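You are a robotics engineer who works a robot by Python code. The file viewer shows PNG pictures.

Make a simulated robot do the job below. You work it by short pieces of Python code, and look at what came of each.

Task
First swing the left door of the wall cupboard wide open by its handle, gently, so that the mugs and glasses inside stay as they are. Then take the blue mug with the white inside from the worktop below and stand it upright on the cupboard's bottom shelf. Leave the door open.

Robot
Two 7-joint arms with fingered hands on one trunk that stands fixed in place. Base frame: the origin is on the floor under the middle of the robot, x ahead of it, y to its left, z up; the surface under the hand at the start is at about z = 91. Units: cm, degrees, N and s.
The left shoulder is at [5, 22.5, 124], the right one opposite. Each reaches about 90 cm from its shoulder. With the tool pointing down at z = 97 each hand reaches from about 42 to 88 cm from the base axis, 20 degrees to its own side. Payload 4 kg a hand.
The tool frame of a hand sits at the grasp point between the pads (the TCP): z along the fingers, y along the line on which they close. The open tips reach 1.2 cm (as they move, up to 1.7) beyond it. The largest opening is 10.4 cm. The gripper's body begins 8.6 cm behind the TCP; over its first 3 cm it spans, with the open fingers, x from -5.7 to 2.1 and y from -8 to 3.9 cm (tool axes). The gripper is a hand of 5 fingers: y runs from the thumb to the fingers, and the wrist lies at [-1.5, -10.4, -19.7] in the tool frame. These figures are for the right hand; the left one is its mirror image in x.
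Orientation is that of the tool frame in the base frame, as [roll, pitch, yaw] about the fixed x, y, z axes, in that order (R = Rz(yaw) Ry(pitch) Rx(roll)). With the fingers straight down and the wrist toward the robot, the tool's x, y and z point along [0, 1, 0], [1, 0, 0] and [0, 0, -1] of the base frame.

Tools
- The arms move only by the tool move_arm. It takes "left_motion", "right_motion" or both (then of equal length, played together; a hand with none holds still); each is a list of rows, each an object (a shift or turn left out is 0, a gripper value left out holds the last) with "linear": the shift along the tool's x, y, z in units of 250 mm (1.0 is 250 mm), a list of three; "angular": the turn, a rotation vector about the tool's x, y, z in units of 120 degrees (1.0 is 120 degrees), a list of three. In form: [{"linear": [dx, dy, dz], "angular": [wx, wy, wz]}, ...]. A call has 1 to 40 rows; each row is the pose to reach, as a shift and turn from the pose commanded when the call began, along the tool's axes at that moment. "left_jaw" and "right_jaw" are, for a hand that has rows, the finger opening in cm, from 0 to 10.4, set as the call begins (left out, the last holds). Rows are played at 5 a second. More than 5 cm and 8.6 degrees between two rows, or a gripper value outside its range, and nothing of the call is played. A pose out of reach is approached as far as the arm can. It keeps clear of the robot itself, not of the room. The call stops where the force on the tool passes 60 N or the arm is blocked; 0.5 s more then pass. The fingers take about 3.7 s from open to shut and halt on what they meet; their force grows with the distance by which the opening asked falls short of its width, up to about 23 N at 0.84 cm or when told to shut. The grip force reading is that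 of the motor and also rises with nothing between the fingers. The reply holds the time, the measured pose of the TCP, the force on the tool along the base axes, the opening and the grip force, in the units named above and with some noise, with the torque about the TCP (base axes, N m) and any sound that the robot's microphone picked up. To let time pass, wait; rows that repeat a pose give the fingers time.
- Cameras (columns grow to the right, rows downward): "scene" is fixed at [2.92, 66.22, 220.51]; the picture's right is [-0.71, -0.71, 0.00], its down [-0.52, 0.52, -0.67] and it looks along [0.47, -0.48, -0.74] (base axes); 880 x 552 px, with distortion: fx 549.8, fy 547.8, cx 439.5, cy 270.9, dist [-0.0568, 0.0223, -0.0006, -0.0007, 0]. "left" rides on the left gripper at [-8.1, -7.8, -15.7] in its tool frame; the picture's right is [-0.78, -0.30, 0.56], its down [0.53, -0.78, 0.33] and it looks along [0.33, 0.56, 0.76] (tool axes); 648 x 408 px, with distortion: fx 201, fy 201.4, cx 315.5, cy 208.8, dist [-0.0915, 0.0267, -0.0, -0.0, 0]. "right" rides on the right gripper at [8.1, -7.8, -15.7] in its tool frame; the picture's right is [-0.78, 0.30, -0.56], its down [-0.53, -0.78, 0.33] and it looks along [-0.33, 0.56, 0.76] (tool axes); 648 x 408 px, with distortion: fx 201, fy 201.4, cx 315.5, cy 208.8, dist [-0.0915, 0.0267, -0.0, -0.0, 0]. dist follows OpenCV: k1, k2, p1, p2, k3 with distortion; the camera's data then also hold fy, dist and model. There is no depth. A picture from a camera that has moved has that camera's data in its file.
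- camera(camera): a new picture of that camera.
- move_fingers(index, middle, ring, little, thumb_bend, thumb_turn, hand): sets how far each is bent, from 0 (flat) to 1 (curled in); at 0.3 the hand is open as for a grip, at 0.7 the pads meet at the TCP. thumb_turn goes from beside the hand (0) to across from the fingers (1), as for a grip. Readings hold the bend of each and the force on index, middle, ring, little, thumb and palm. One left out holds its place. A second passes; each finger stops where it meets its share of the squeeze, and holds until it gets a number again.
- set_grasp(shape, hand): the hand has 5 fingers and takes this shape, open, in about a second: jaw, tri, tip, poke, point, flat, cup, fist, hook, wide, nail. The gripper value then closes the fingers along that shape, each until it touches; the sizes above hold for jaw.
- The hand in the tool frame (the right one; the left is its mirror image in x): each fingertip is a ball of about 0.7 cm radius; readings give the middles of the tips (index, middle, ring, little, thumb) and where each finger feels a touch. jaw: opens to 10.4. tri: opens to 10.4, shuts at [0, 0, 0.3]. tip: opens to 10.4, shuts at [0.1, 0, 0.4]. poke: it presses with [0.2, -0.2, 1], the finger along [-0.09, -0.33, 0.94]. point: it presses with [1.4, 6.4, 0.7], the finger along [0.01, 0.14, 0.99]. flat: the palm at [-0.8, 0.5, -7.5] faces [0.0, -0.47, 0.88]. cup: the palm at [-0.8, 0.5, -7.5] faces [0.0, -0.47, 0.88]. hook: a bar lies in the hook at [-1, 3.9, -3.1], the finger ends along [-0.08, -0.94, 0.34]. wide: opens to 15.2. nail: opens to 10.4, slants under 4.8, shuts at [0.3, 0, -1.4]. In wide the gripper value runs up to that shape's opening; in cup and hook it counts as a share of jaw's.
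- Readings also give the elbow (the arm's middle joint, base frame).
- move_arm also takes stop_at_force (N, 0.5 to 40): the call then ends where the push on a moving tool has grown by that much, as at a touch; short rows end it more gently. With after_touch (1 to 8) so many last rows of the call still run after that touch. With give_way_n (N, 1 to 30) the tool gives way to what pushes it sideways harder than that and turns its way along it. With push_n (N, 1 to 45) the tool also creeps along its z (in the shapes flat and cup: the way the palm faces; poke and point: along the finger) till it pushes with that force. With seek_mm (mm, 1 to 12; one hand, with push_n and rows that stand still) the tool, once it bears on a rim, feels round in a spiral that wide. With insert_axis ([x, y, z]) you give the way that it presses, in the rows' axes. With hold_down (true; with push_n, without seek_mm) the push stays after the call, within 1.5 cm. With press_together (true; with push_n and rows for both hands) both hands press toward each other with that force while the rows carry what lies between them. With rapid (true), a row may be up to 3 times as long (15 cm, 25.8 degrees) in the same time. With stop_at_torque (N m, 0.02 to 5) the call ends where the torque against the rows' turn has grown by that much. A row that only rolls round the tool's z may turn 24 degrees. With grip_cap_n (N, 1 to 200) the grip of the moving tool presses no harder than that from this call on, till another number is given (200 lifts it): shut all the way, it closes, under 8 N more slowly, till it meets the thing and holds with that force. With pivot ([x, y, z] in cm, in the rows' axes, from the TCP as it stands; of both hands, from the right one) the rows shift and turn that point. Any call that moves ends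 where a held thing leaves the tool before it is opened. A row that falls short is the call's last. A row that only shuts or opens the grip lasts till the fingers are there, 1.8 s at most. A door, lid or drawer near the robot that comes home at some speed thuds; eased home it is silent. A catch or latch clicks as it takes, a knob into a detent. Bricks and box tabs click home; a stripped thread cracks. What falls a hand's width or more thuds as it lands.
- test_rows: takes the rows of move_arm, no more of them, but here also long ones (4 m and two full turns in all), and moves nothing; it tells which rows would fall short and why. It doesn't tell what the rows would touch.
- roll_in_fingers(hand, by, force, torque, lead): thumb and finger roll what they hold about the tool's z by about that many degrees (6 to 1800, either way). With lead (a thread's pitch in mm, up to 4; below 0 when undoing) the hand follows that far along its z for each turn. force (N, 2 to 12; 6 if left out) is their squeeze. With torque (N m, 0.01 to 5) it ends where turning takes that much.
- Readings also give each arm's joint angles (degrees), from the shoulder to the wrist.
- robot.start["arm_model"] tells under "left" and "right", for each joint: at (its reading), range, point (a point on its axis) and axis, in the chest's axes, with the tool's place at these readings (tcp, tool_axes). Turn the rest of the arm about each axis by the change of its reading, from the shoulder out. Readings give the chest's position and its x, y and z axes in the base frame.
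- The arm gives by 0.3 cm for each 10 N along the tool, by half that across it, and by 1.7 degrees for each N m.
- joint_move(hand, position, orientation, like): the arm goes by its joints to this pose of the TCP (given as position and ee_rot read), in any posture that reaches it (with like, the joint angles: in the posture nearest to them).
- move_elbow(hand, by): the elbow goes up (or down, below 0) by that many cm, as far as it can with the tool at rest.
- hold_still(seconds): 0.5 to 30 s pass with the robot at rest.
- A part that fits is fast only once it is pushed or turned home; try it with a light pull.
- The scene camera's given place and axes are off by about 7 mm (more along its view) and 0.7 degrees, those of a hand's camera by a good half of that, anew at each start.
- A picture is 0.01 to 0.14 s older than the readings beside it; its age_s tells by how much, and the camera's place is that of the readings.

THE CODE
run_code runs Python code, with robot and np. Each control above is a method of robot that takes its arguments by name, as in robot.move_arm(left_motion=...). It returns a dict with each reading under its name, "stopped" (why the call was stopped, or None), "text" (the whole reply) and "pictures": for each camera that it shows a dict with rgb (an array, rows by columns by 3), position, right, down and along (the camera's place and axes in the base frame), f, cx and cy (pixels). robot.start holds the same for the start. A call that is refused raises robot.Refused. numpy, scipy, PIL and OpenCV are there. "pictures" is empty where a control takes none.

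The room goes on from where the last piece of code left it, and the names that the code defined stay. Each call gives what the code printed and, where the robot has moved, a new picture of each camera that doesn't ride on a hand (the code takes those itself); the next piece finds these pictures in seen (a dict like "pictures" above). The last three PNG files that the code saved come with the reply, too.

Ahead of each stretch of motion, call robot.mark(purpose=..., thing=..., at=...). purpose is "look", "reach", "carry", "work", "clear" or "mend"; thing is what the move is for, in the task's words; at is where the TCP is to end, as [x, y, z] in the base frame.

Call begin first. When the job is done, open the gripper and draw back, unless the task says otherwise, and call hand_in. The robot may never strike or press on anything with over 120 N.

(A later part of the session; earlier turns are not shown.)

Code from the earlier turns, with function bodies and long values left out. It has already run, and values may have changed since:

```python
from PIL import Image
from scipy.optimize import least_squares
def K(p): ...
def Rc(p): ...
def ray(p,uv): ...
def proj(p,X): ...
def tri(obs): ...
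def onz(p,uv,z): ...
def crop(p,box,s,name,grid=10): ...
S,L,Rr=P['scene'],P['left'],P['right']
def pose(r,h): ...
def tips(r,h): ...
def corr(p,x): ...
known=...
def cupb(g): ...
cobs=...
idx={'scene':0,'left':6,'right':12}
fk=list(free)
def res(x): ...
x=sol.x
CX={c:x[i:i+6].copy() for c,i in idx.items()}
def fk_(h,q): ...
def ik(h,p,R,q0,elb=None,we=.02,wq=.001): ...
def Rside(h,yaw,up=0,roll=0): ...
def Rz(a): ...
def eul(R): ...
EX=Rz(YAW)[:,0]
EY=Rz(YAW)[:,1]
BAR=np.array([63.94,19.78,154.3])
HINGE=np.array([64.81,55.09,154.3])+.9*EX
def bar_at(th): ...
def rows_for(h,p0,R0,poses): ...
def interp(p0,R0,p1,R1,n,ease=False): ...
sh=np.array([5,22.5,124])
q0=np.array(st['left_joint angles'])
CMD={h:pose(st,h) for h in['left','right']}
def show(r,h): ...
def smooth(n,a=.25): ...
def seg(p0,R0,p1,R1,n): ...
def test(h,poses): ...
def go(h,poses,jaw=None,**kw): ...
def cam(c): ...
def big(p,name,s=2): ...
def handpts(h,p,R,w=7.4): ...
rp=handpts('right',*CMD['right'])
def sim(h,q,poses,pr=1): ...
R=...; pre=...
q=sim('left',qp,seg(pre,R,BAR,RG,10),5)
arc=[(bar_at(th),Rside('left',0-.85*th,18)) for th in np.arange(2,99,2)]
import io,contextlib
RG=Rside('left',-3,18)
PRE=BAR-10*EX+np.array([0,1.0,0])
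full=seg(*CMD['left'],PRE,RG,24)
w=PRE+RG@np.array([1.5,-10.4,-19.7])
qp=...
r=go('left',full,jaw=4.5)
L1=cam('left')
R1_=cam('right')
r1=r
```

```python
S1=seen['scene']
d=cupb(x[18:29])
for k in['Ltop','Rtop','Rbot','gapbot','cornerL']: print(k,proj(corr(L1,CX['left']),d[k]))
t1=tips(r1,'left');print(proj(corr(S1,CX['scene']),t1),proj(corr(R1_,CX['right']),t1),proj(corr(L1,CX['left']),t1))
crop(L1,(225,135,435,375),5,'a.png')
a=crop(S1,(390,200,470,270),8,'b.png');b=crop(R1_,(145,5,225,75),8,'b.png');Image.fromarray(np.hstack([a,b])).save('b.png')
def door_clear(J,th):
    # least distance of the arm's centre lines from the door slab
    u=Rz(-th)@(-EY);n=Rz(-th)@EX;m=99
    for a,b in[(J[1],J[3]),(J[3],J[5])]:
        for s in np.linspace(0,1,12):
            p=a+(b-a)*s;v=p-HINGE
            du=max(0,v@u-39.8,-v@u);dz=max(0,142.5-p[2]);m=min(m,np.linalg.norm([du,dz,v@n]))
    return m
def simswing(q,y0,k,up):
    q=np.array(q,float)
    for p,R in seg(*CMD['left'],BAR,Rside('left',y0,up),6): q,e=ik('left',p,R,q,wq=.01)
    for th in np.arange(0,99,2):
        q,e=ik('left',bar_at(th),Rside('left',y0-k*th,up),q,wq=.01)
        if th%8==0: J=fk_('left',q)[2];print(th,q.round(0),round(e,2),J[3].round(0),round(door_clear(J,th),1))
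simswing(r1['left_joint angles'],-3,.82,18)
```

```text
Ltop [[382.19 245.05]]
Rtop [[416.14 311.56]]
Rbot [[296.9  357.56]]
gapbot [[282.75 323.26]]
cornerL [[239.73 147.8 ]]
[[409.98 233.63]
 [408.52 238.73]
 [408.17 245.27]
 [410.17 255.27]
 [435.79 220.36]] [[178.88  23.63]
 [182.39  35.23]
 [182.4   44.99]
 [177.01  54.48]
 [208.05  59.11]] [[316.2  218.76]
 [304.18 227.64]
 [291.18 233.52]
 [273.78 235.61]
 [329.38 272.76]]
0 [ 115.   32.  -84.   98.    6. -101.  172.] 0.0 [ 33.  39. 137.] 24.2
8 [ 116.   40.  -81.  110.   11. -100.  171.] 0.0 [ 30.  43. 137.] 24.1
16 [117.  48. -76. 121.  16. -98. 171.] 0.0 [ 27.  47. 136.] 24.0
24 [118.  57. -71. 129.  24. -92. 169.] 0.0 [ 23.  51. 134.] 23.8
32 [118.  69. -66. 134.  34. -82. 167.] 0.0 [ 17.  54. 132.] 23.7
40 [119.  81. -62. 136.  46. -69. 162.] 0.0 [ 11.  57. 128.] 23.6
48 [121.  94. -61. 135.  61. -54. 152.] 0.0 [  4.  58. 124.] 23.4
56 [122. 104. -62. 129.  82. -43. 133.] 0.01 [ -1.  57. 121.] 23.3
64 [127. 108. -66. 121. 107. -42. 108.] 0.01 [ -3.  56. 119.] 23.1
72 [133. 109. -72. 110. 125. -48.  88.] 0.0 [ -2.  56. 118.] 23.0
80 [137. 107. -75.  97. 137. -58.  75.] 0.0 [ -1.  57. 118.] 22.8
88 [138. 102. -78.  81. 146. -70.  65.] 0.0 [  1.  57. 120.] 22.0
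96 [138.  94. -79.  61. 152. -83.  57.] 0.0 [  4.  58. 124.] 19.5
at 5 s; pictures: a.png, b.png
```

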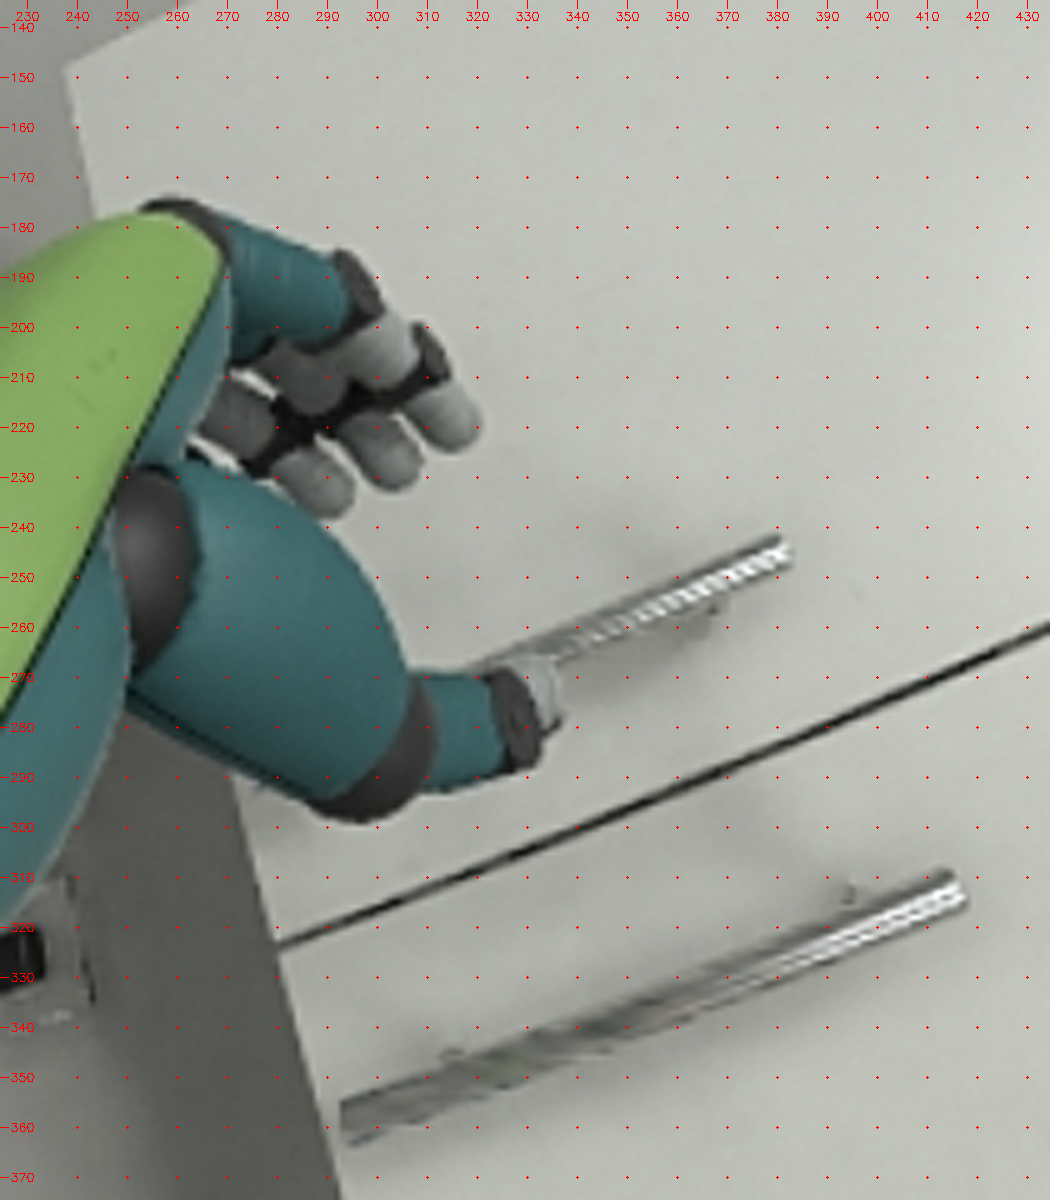

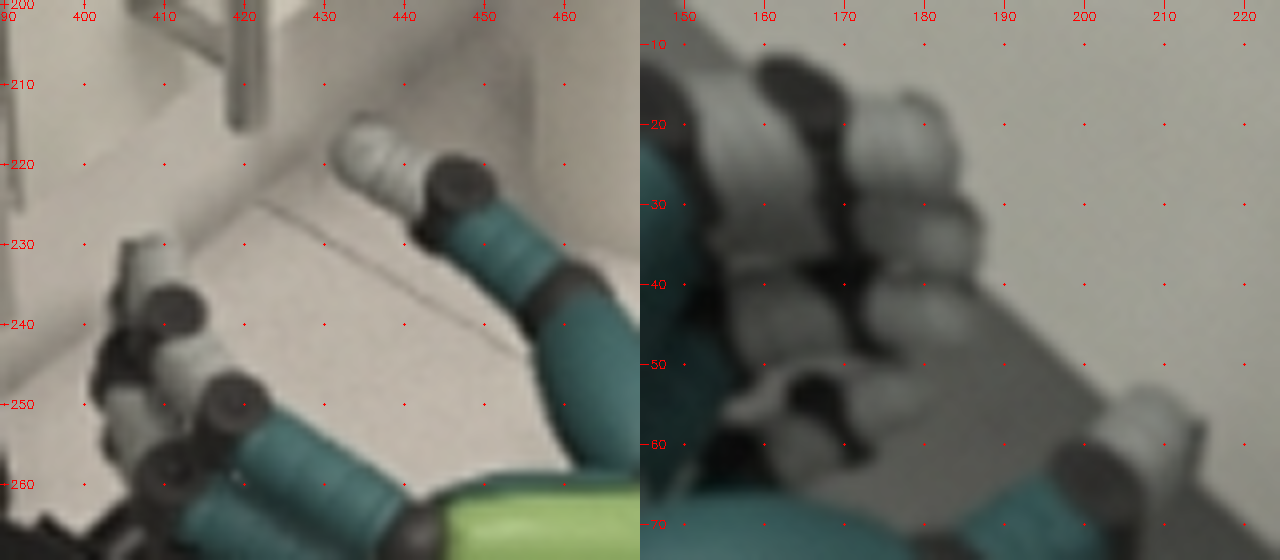

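```python
known+=[('scene',S1,t1[0],(408.7,232.3),1.2),('scene',S1,t1[4],(435,218.3),1.2),
('right',R1_,t1[0],(178.3,22.5),1.5),('right',R1_,t1[1],(181.5,34.5),1.5),('right',R1_,t1[4],(208.5,58),1.5),
('left',L1,t1[0],(315,219),1.5),('left',L1,t1[1],(303,227),1.5),('left',L1,t1[2],(289.7,232.3),1.5),('left',L1,t1[4],(330.5,272.5),2)]
cobs+=[('Ltop','left',L1,(381.7,244.8)),('Rtop','left',L1,(416.5,312)),('Rbot','left',L1,(293.8,359)),('gapbot','left',L1,(280,324)),('cornerL','left',L1,(237.5,147.8))]
sol=least_squares(res,x,loss='soft_l1');x=sol.x
sd=np.sqrt(np.diag(np.linalg.inv(sol.jac.T@sol.jac)))
print(x[:18].reshape(3,6));print(x[18:29],sd[18:29]);d=cupb(x[18:29]);print(d)
for i,k in enumerate(fk):print(k,x[29+3*i:32+3*i],sd[29+3*i:32+3*i])
print(np.abs(sol.fun).max())
CX={c:x[i:i+6].copy() for c,i in idx.items()}
YAW=x[21];EX=Rz(YAW)[:,0];EY=Rz(YAW)[:,1]
ZG=154.3
BAR=np.r_[d['Ltop'][:2],ZG];HINGE=np.r_[d['cornerL'][:2],ZG]+.9*EX-.3*EY
print(BAR,HINGE,r1['left_fingertips'])
arc=[(bar_at(th),Rside('left',-3-.82*th,18)) for th in np.arange(3,100,3)]
print(test('left',seg(*CMD['left'],BAR,RG,4)+arc))
```

```text
[[-0.58  0.35  0.96  0.32 -0.05  0.32]
 [-0.18 -0.03 -0.87 -0.01 -0.46 -0.29]
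 [ 0.1  -0.08 -0.24  0.16  0.11 -0.26]]
[ 67.83  15.43 142.26   4.48  39.73   4.63   3.66  18.99   2.29  17.06
   4.31] [0.18 0.09 0.17 0.24 0.24 0.04 0.12 0.16 0.15 0.14 0.14]
{'gapbot': array([ 67.83,  15.43, 142.26]), 'cornerL': array([ 64.73,  55.04, 142.26]), 'cornerR': array([ 70.94, -24.18, 142.26]), 'Ltop': array([ 63.82,  19.76, 161.26]), 'Lbot': array([ 63.82,  19.76, 144.55]), 'Lpost_top': array([ 67.47,  20.05, 159.32]), 'Lpost_bot': array([ 67.47,  20.05, 146.57]), 'Rtop': array([ 64.54,  10.52, 161.26]), 'Rbot': array([ 64.54,  10.52, 144.55]), 'Rpost_top': array([ 68.19,  10.81, 159.32]), 'Rpost_bot': array([ 68.19,  10.81, 146.57])}
mw_top [ 63.12  32.46 117.79] [0.36 0.25 0.56]
mw_bot [60.56 32.14 92.1 ] [0.49 0.31 1.03]
kettleknob [ 78.78  12.34 115.09] [0.6  0.3  0.79]
mugrim [ 74.52 -21.65 100.25] [0.9  0.82 1.51]
white [ 61.97 -23.64  96.75] [0.75 0.85 1.67]
roll [ 93.29 -39.79 113.98] [2.59 2.54 2.8 ]
sponge [ 65.94 -93.66  92.84] [2.93 7.16 6.07]
1.923873604147082
[ 63.82  19.76 154.3 ] [ 65.65  54.81 154.3 ] [[-0.68, 2.95, 0.4], [1.09, 2.88, 0.43], [2.7, 2.94, 0.04], [4.18, 3.18, -1.2], [-0.03, -2.96, 0.29]]
every row is in reach
left fingertips at the last pose, as now bent (base frame): [[34.1, 62.1, 155.0], [34.2, 61.6, 153.4], [34.3, 61.5, 151.7], [34.4, 62.2, 149.9], [28.3, 61.4, 154.4]]
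at 5 s; pictures: scene
```

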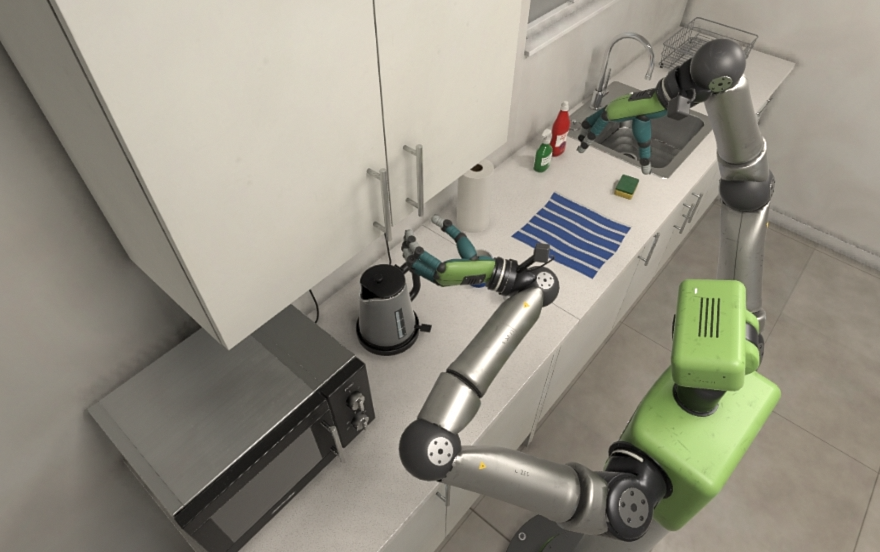

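```python
def hdir(yaw): return Rz(yaw)[:,0]
G=BAR+0.55*hdir(-3)
r=go('left',seg(*CMD['left'],G,RG,8))
L2=cam('left');R2=cam('right');S2=cam('scene')
a=crop(L2,(250,160,400,310),5,'a.png');b=crop(R2,(185,0,305,120),6,'b.png');c=crop(S2,(350,150,450,250),7,'c.png')
```

```text
t 7.2 stopped None
  position [64.19, 19.59, 154.49]
  ee_rot [0.4, 72.1, -2.6]
  wrist_force [0.4, -0.4, -0.2]
  wrist_torque [0.01, -0.01, -0.03]
  width 4.49
  gripper_force 0.0
  finger forces [0.0, 0.0, 0.1, 0.1, 0.0, 0.0]
  joint angles [100.4, 28.1, -64.2, 97.2, -8.0, -100.2, 157.6]
  elbow [36.13, 37.17, 130.42]
  ["left joints allow a turn about the tool's z of: [200.0, -100.0]"]
  err [-0.18 -0.14  0.19] [0.13 0.09 0.02]
at 7 s; pictures: scene, a.png, b.png, c.png
```

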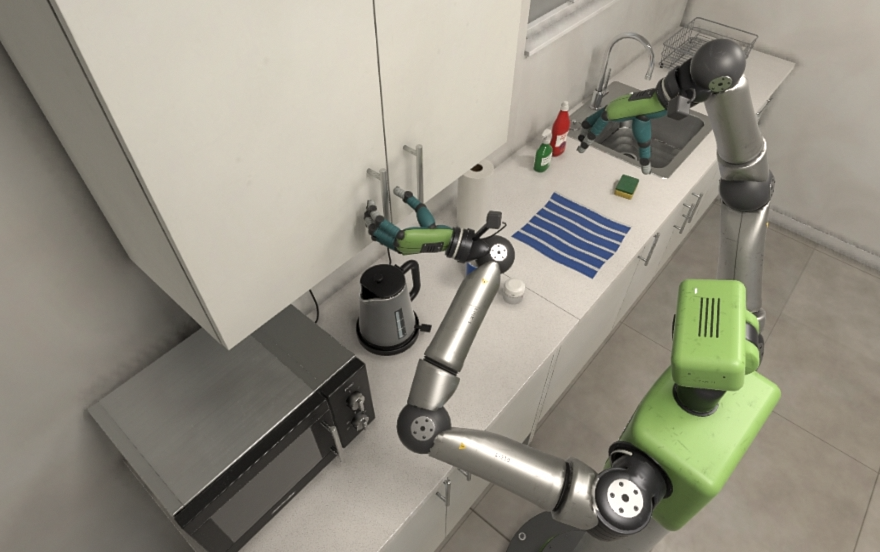

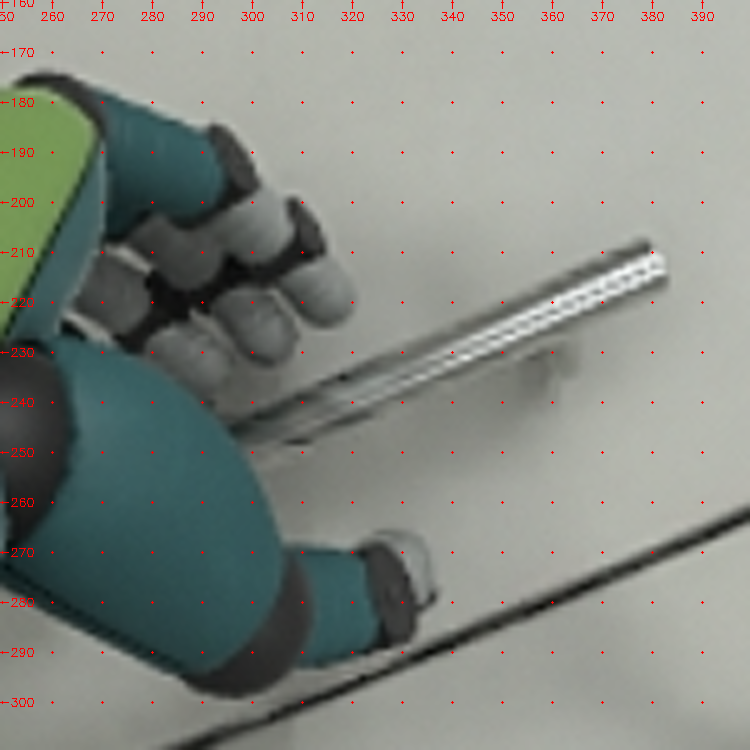

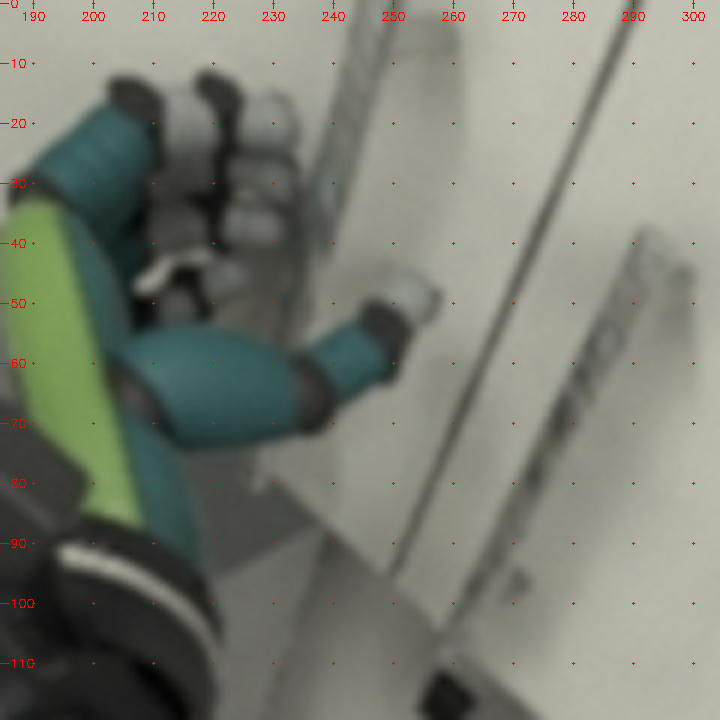

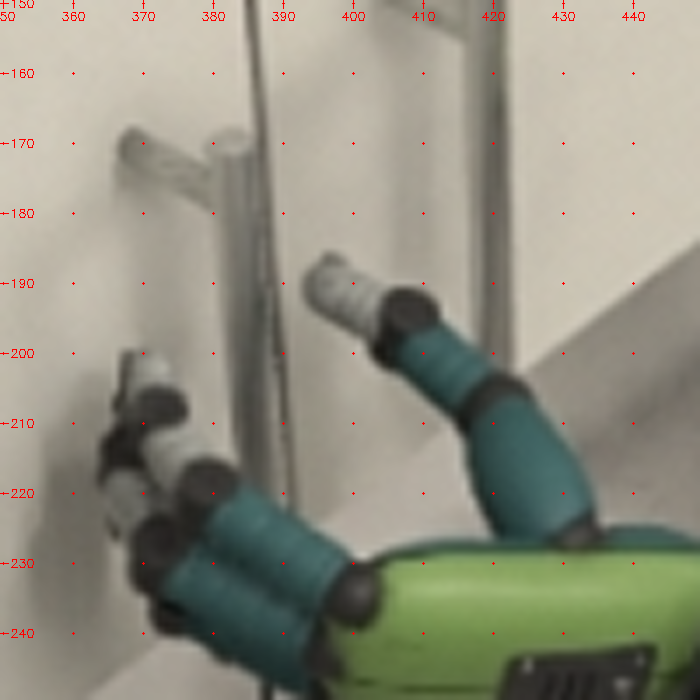

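```python
r2=r;t2=tips(r2,'left')
known+=[('scene',S2,t2[0],(370.5,202.5),1.2),('scene',S2,t2[4],(396.3,190.3),1.2),('right',R2,t2[0],(229.5,20),1.5),('right',R2,t2[4],(252.5,49),1.5)]
cobs+=[('Ltop','left',L2,(381.3,212))]
sol=least_squares(res,x,loss='soft_l1');x=sol.x;d=cupb(x[18:29]);CX={c:x[i:i+6].copy() for c,i in idx.items()}
YAW=x[21];EX=Rz(YAW)[:,0];EY=Rz(YAW)[:,1]
BAR=np.r_[d['Ltop'][:2],ZG];HINGE=np.r_[d['cornerL'][:2],ZG]+.9*EX-.3*EY
pm,Rm=pose(r2,'left');print(BAR,HINGE,YAW,'bar-TCP',BAR-pm)
G=BAR+0.6*hdir(-3)+np.array([0,.1,0])
if np.linalg.norm(G-CMD['left'][0])<.6:
    r=go('left',[(G,RG)]*7,jaw=0)
    print(r['text'])
    L3=cam('left');R3=cam('right');S3=cam('scene')
    a=crop(L3,(250,160,400,310),5,'a.png');b=crop(R3,(185,0,305,120),6,'b.png');c=crop(S3,(350,150,450,250),7,'c.png')
```

```text
[ 63.81  19.77 154.3 ] [ 65.65  54.81 154.3 ] 4.488549618308214 bar-TCP [-0.38  0.18 -0.19]
t 9.1 stopped None
  position [64.31, 19.69, 154.51]
  ee_rot [0.4, 72.1, -2.6]
  wrist_force [0.6, 0.2, 0.4]
  wrist_torque [0.08, 0.0, -0.01]
  width 0.01
  gripper_force 16.1
  finger forces [0.9, 0.4, 0.0, 1.4, 1.6, 0.0]
  joint angles [99.1, 27.6, -62.4, 97.0, -9.4, -99.6, 156.4]
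  elbow [36.6, 37.16, 129.87]
  ["left joints allow a turn about the tool's z of: [170.0, -100.0]"]
  err [-0.1  -0.15  0.21] [0.13 0.09 0.02]
clock: 9.1
left_position: [64.31, 19.69, 154.51]
left_ee_rot: [0.4, 72.1, -2.6]
left_wrist_force: [0.6, 0.2, 0.4]
left_mean force: [0.01, 0.31, 0.16]
left_wrist_torque: [0.08, 0.0, -0.01]
left_width: 0.01
left_gripper_force: 16.1
left_shape: jaw
left_bend: [0.67, 0.71, 0.71, 0.7, 0.7, 1.0]
left_finger forces: [0.9, 0.4, 0.0, 1.4, 1.6, 0.0]
left_fingertips: [[-0.62, 1.05, 0.32], [1.05, 0.37, 0.47], [2.7, 0.29, 0.05], [4.27, 0.76, -1.16], [-0.02, -0.98, 0.38]]
left_touch: [[-0.68, 0.5, 0.02], [0.92, 0.3, -0.36], -, [4.28, 0.49, -1.55], [-0.1, -0.54, -0.3]]
left_joint angles: [99.1, 27.6, -62.4, 97.0, -9.4, -99.6, 156.4]
left_elbow: [36.6, 37.16, 129.87]
right_position: [37.54, -10.95, 162.06]
right_ee_rot: [180.0, 0.0, 102.0]
right_wrist_force: [0.7, -0.5, -0.6]
right_mean force: [0.08, 0.11, 0.07]
right_wrist_torque: [0.01, -0.01, 0.0]
right_width: 10.38
right_gripper_force: 0.1
right_shape: jaw
right_bend: [0.3, 0.3, 0.3, 0.3, 0.3, 0.97]
right_finger forces: [0.1, 0.0, 0.0, 0.0, 0.0, 0.0]
right_fingertips: [[0.6, 5.79, 0.35], [-1.18, 5.98, 0.42], [-2.83, 5.85, -0.09], [-4.3, 5.71, -1.94], [0.01, -5.92, 0.12]]
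right_joint angles: [154.5, 18.1, -80.5, 53.2, 108.3, -115.2, 33.9]
right_elbow: [19.34, -31.49, 154.44]
left joints allow a turn about the tool's z of: [170.0, -100.0]
chest position: [-0.05, 0.0, 123.93]
chest axes: [[1.0, 0.0, -0.0001], [0.0, 1.0, -0.0001], [0.0001, 0.0001, 1.0]]
at 9 s; pictures: scene, a.png, b.png, c.png
```

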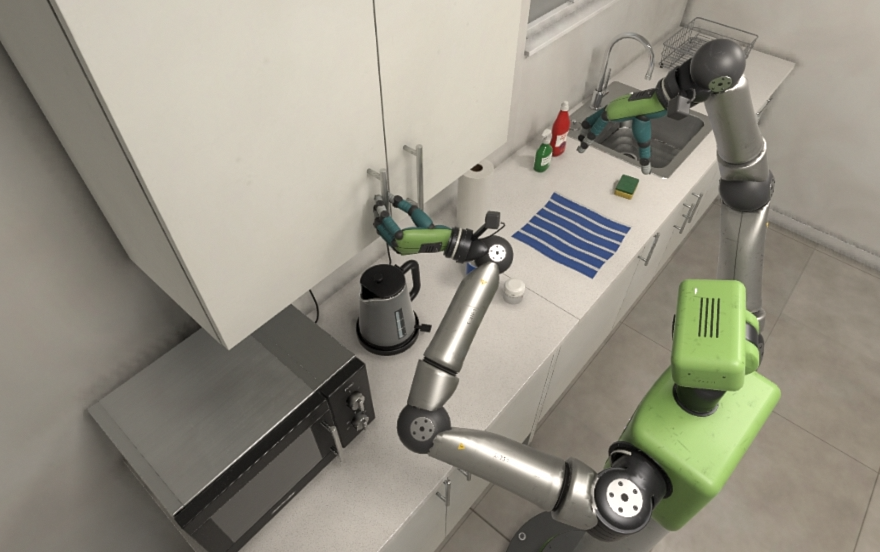

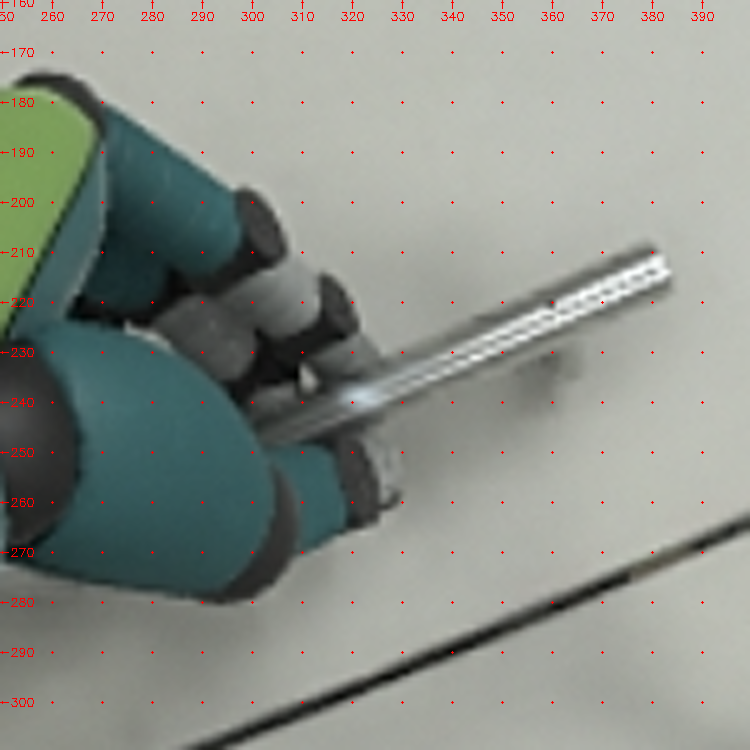

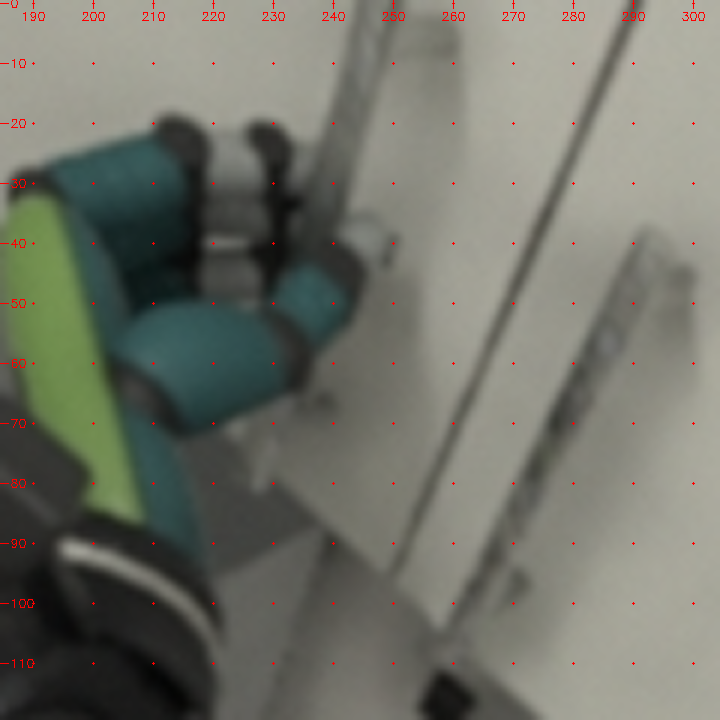

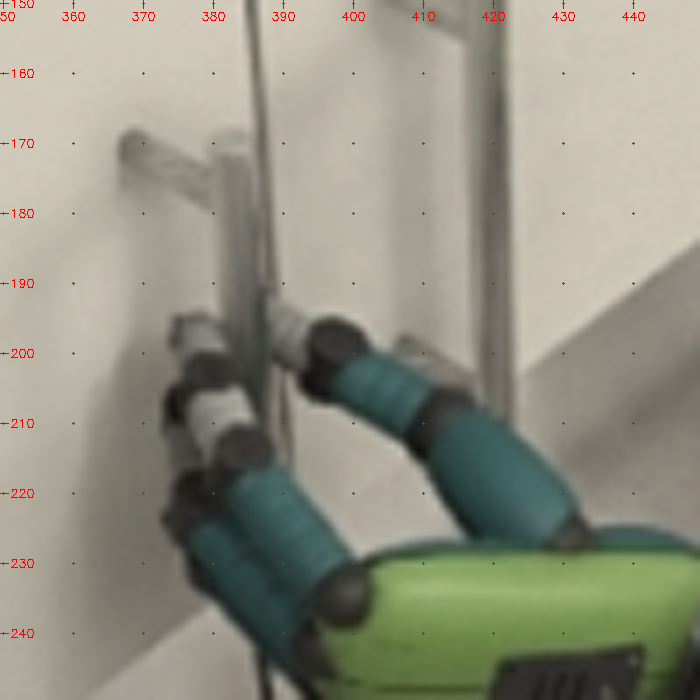

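```python
def tcp_at(th,k=.85):
    yaw=-3-k*th
    return bar_at(th)+Rz(-k*th)@(G-BAR),Rside('left',yaw,18)
robot.mark(purpose='work',thing='left door of the wall cupboard',at=[float(v) for v in tcp_at(96)[0]])
ths=np.cumsum([.2,.4,.6,.8,1,1.2,1.5,1.8,2,2.2,2.4,2.4,2.4,2.4,2.2,1.6,.9])
r=go('left',[tcp_at(t) for t in ths]);TH=ths[-1]
print(TH,r['left_touch'],r['left_fingertips'])
L4=cam('left');R4=cam('right');S4=cam('scene');r4=r
a=crop(L4,(250,160,400,310),5,'a.png');big(R4,'right.png')
```

```text
t 12.8 stopped None
  position [49.04, 23.66, 154.39]
  ee_rot [-0.2, 71.8, -25.2]
  wrist_force [-4.0, -5.6, -1.2]
  wrist_torque [-0.08, -0.01, 0.14]
  width 0.01
  gripper_force 22.7
  finger forces [0.0, 0.0, 0.0, 0.1, 5.3, 0.1]
  joint angles [87.5, 44.4, -33.8, 130.0, 14.4, -97.9, 146.4]
  elbow [31.17, 46.21, 124.17]
  ["left joints allow a turn about the tool's z of: [120.0, -40.0]"]
  err [-0.17 -0.3   0.09] [-0.14 -0.15  0.09]
25.999999999999996 [None, None, None, None, [-0.17, -0.52, -2.01]] [[-0.69, 0.48, 0.42], [1.04, -0.25, 0.14], [2.67, -0.06, 0.1], [4.12, 0.67, -1.27], [-0.13, -0.21, 0.1]]
at 13 s; pictures: scene, a.png, right.png
```

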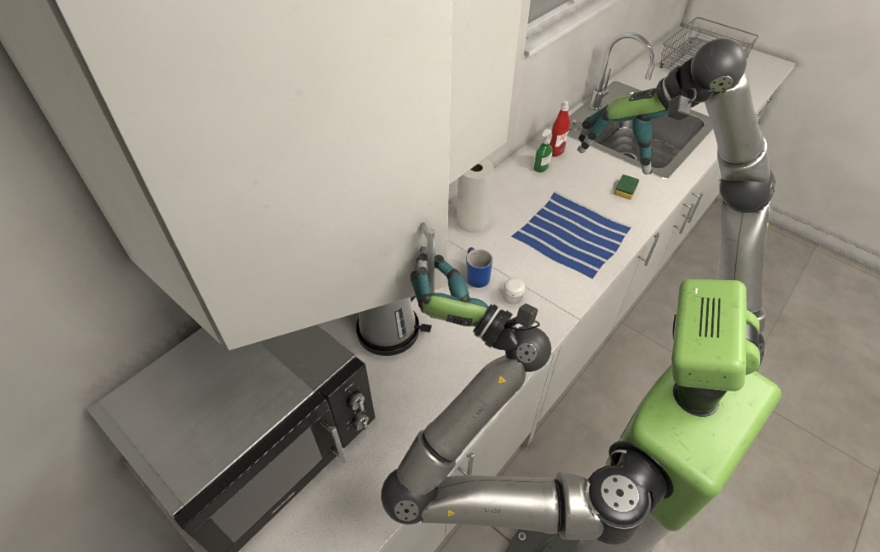

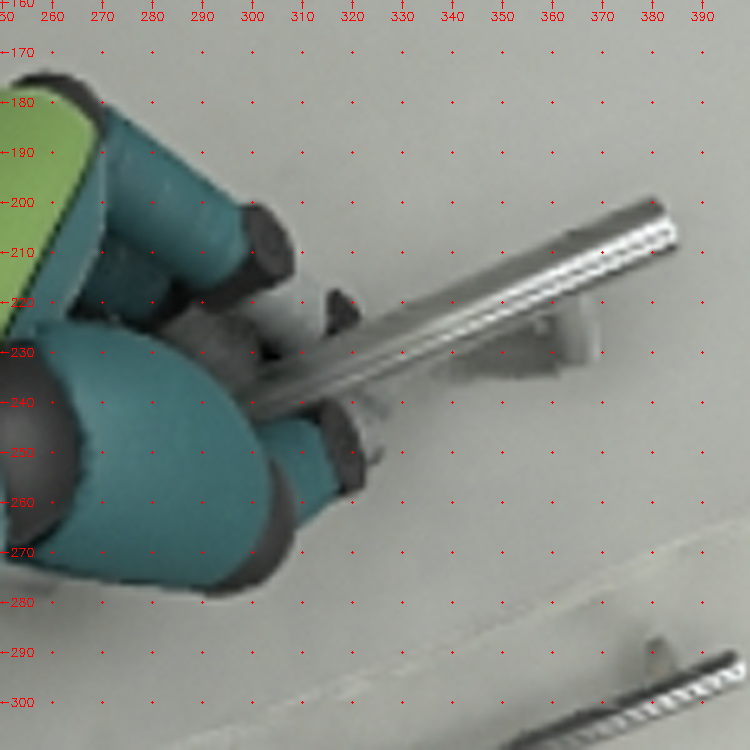

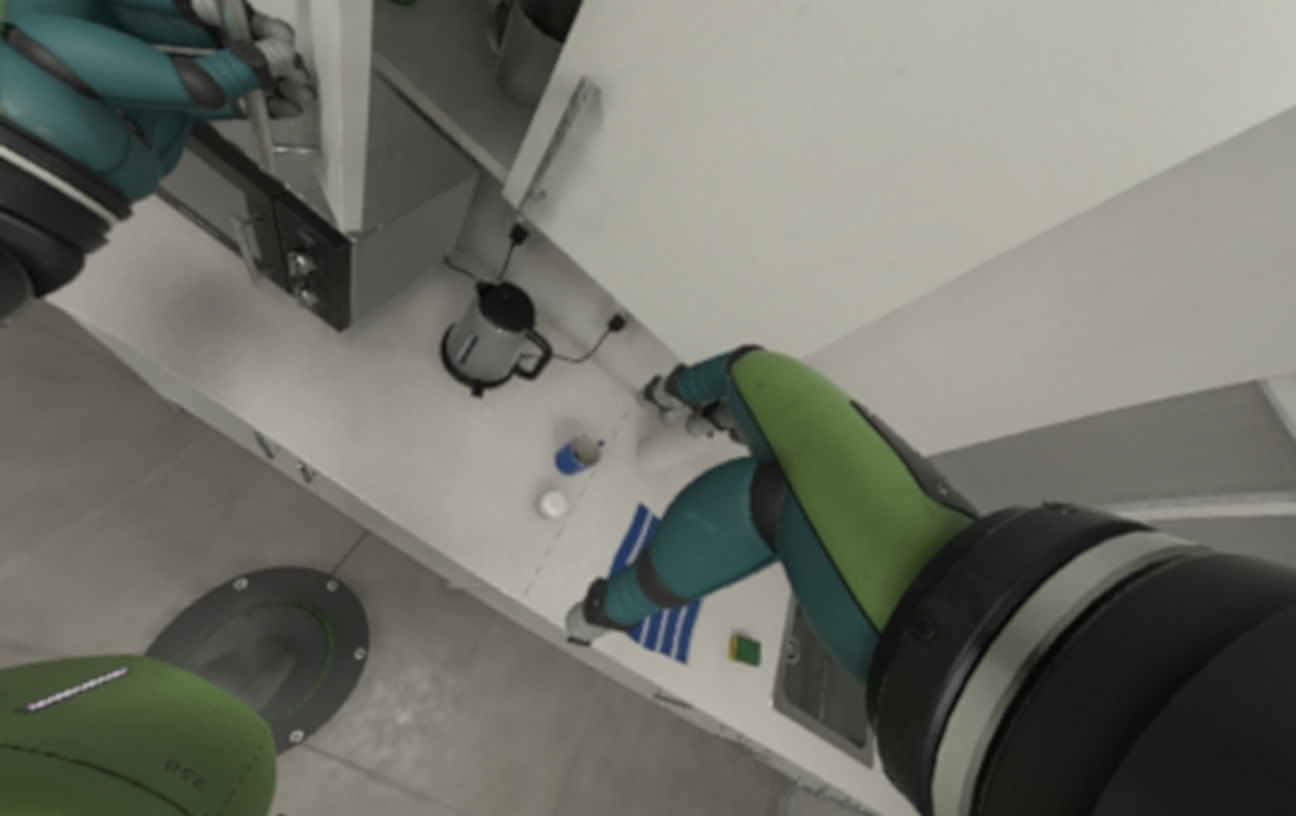

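```python
pm,Rm=pose(r4,'left');b=pm+Rm@np.array([-.17,.05,-2.0]);print('bar',b,np.linalg.norm((b-HINGE)[:2]),np.linalg.norm((BAR-HINGE)[:2]))
a=crop(S,(195,300,265,360),8,'a.png');b_=crop(S4,(195,300,265,360),8,'a.png');Image.fromarray(np.hstack([a,b_])).save('a.png')
crop(S4,(400,210,540,320),8,'b.png')
print(onz(corr(L4,CX['left']),(383.3,204),d['Ltop'][2]))
crop(R4,(100,0,300,130),6,'c.png');
```

```text
bar [ 47.29  24.53 153.93] 35.413230783026435 35.09140356867045
[ 47.09  24.46 161.29]
at 13 s; pictures: a.png, b.png, c.png
```

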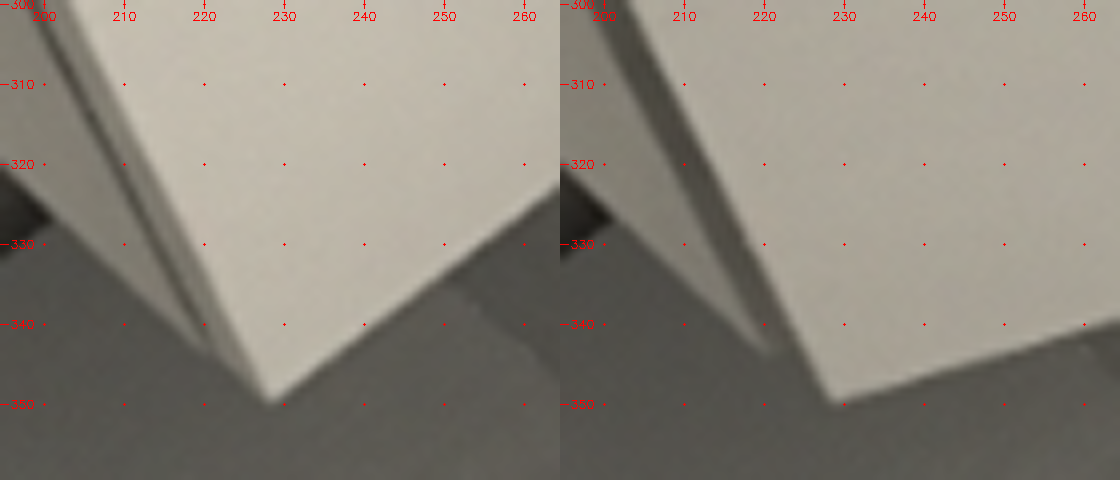

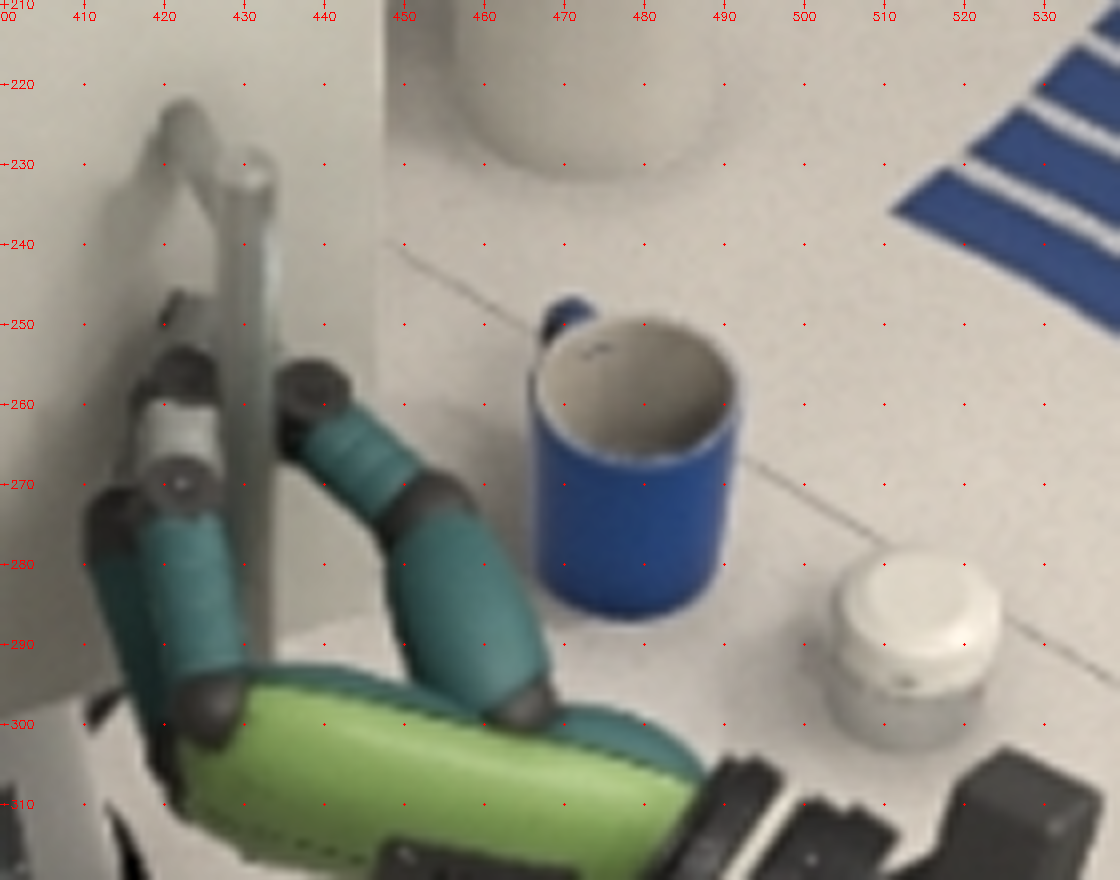

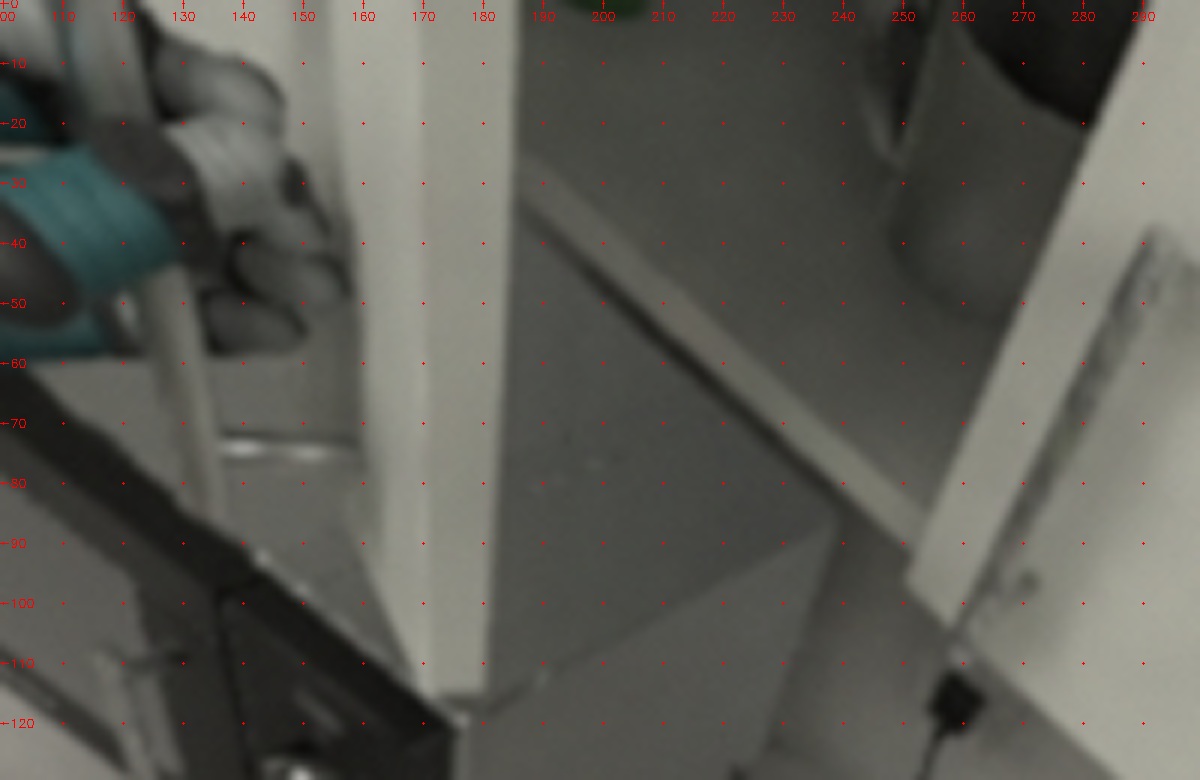

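```python
Sc=corr(S,CX['scene']);L1c=corr(L1,CX['left']);Lc=corr(L,CX['left'])
O=x[18:21].copy()
def room(X): return np.array([(X-O)@EX,(X-O)@EY,X[2]])
def onx(p,uv,xr):
    o,dd=ray(p,uv);return o+dd*(xr-(o-O)@EX)/(dd@EX)
bk=onz(Sc,(129.5,258.5),O[2]);print('back corner',bk,room(bk))
for uv in[(165,128),(300,60),(411,2)]: X=onx(L1c,uv,room(bk)[0]);print(X,room(X))
print('floor/wall',room(onz(Lc,(318,345),0)),room(onz(Lc,(326,400),0)))
big(L4,'left.png')
```

```text
back corner [ 97.35  57.86 142.29] [ 32.74  39.98 142.29]
[ 90.43 146.02  81.85] [ 32.74 128.41  81.85]
[ 90.76 141.84 176.06] [ 32.74 124.22 176.06]
[ 90.39 146.57 249.39] [ 32.74 128.97 249.39]
floor/wall [-52.61 128.72   0.  ] [-93.66 130.85   0.  ]
at 13 s; pictures: left.png
```

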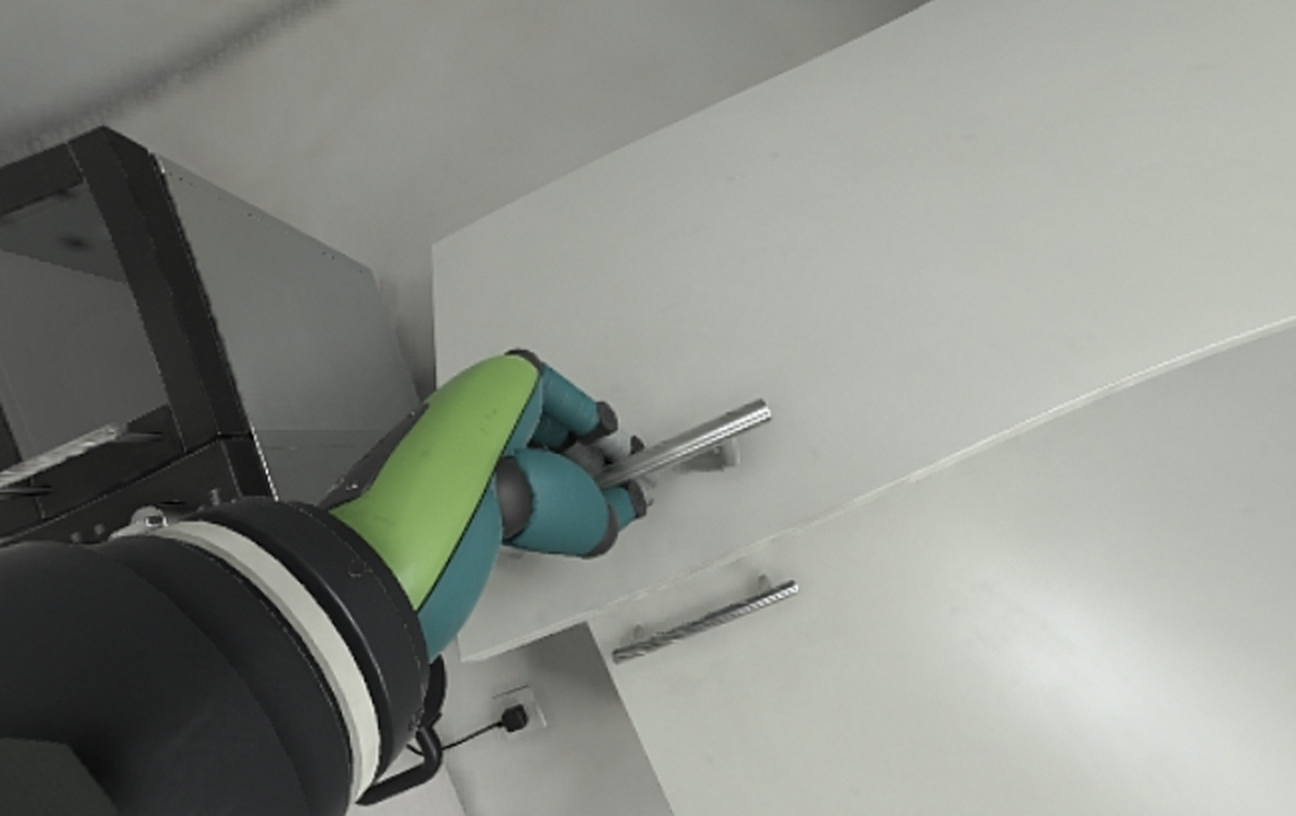

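```python
HINGE=np.r_[d['cornerL'][:2],ZG]-.1*EY
def tcp_at(th):
    yaw=-25.1-.9*(th-27.2)
    return bar_at(th)+1.3*hdir(yaw)+np.array([.1,.1,0]),Rside('left',yaw,18)
ths=27.2+(84-27.2)*smooth(30,.2)
poses=[tcp_at(t) for t in ths]
print(poses[0][0]-CMD['left'][0])
tx=test('left',poses+[tcp_at(90),tcp_at(96)]);print(tx)
if tx.startswith('every'):
    r=go('left',poses);TH=ths[-1]
    print(TH,r['left_touch'],r['left_fingertips'])
    L5=cam('left');R5=cam('right');S5=cam('scene');r5=r
    a=crop(L5,(250,160,400,310),5,'a.png');big(R5,'right.png')
    b=onz(corr(L5,CX['left']),(383.3,204),d['Ltop'][2])
```

```text
[-0.21 -0.27  0.  ]
every row is in reach
left fingertips at the last pose, as now bent (base frame): [[30.4, 58.1, 155.1], [29.7, 57.9, 153.4], [30.0, 57.3, 151.8], [30.5, 58.2, 149.9], [29.7, 58.2, 154.4]]
t 19.4 stopped None
  position [29.82, 51.06, 154.41]
  ee_rot [0.6, 72.0, -75.9]
  wrist_force [-4.0, -0.6, 1.5]
  wrist_torque [0.0, 0.02, 0.08]
  width 0.01
  gripper_force 23.0
  finger forces [4.7, 0.0, 0.3, 0.0, 7.3, 0.1]
  joint angles [57.6, 60.4, 45.0, 91.1, 105.6, -94.7, 90.9]
  elbow [18.96, 53.77, 116.42]
  ["left joints allow a turn about the tool's z of: [170.0, -60.0]"]
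  err [-0.25  0.03  0.11] [ 0.04 -0.18 -0.25]
84.0 [[-0.89, 0.88, -1.82], None, [3.12, -0.31, 0.7], None, [-0.07, -0.32, -2.01]] [[-0.65, 0.54, 0.48], [1.05, -0.29, 0.03], [2.69, -0.15, 0.07], [4.12, 0.67, -1.27], [0.0, 0.18, -0.05]]
at 19 s; pictures: scene, a.png, right.png
```

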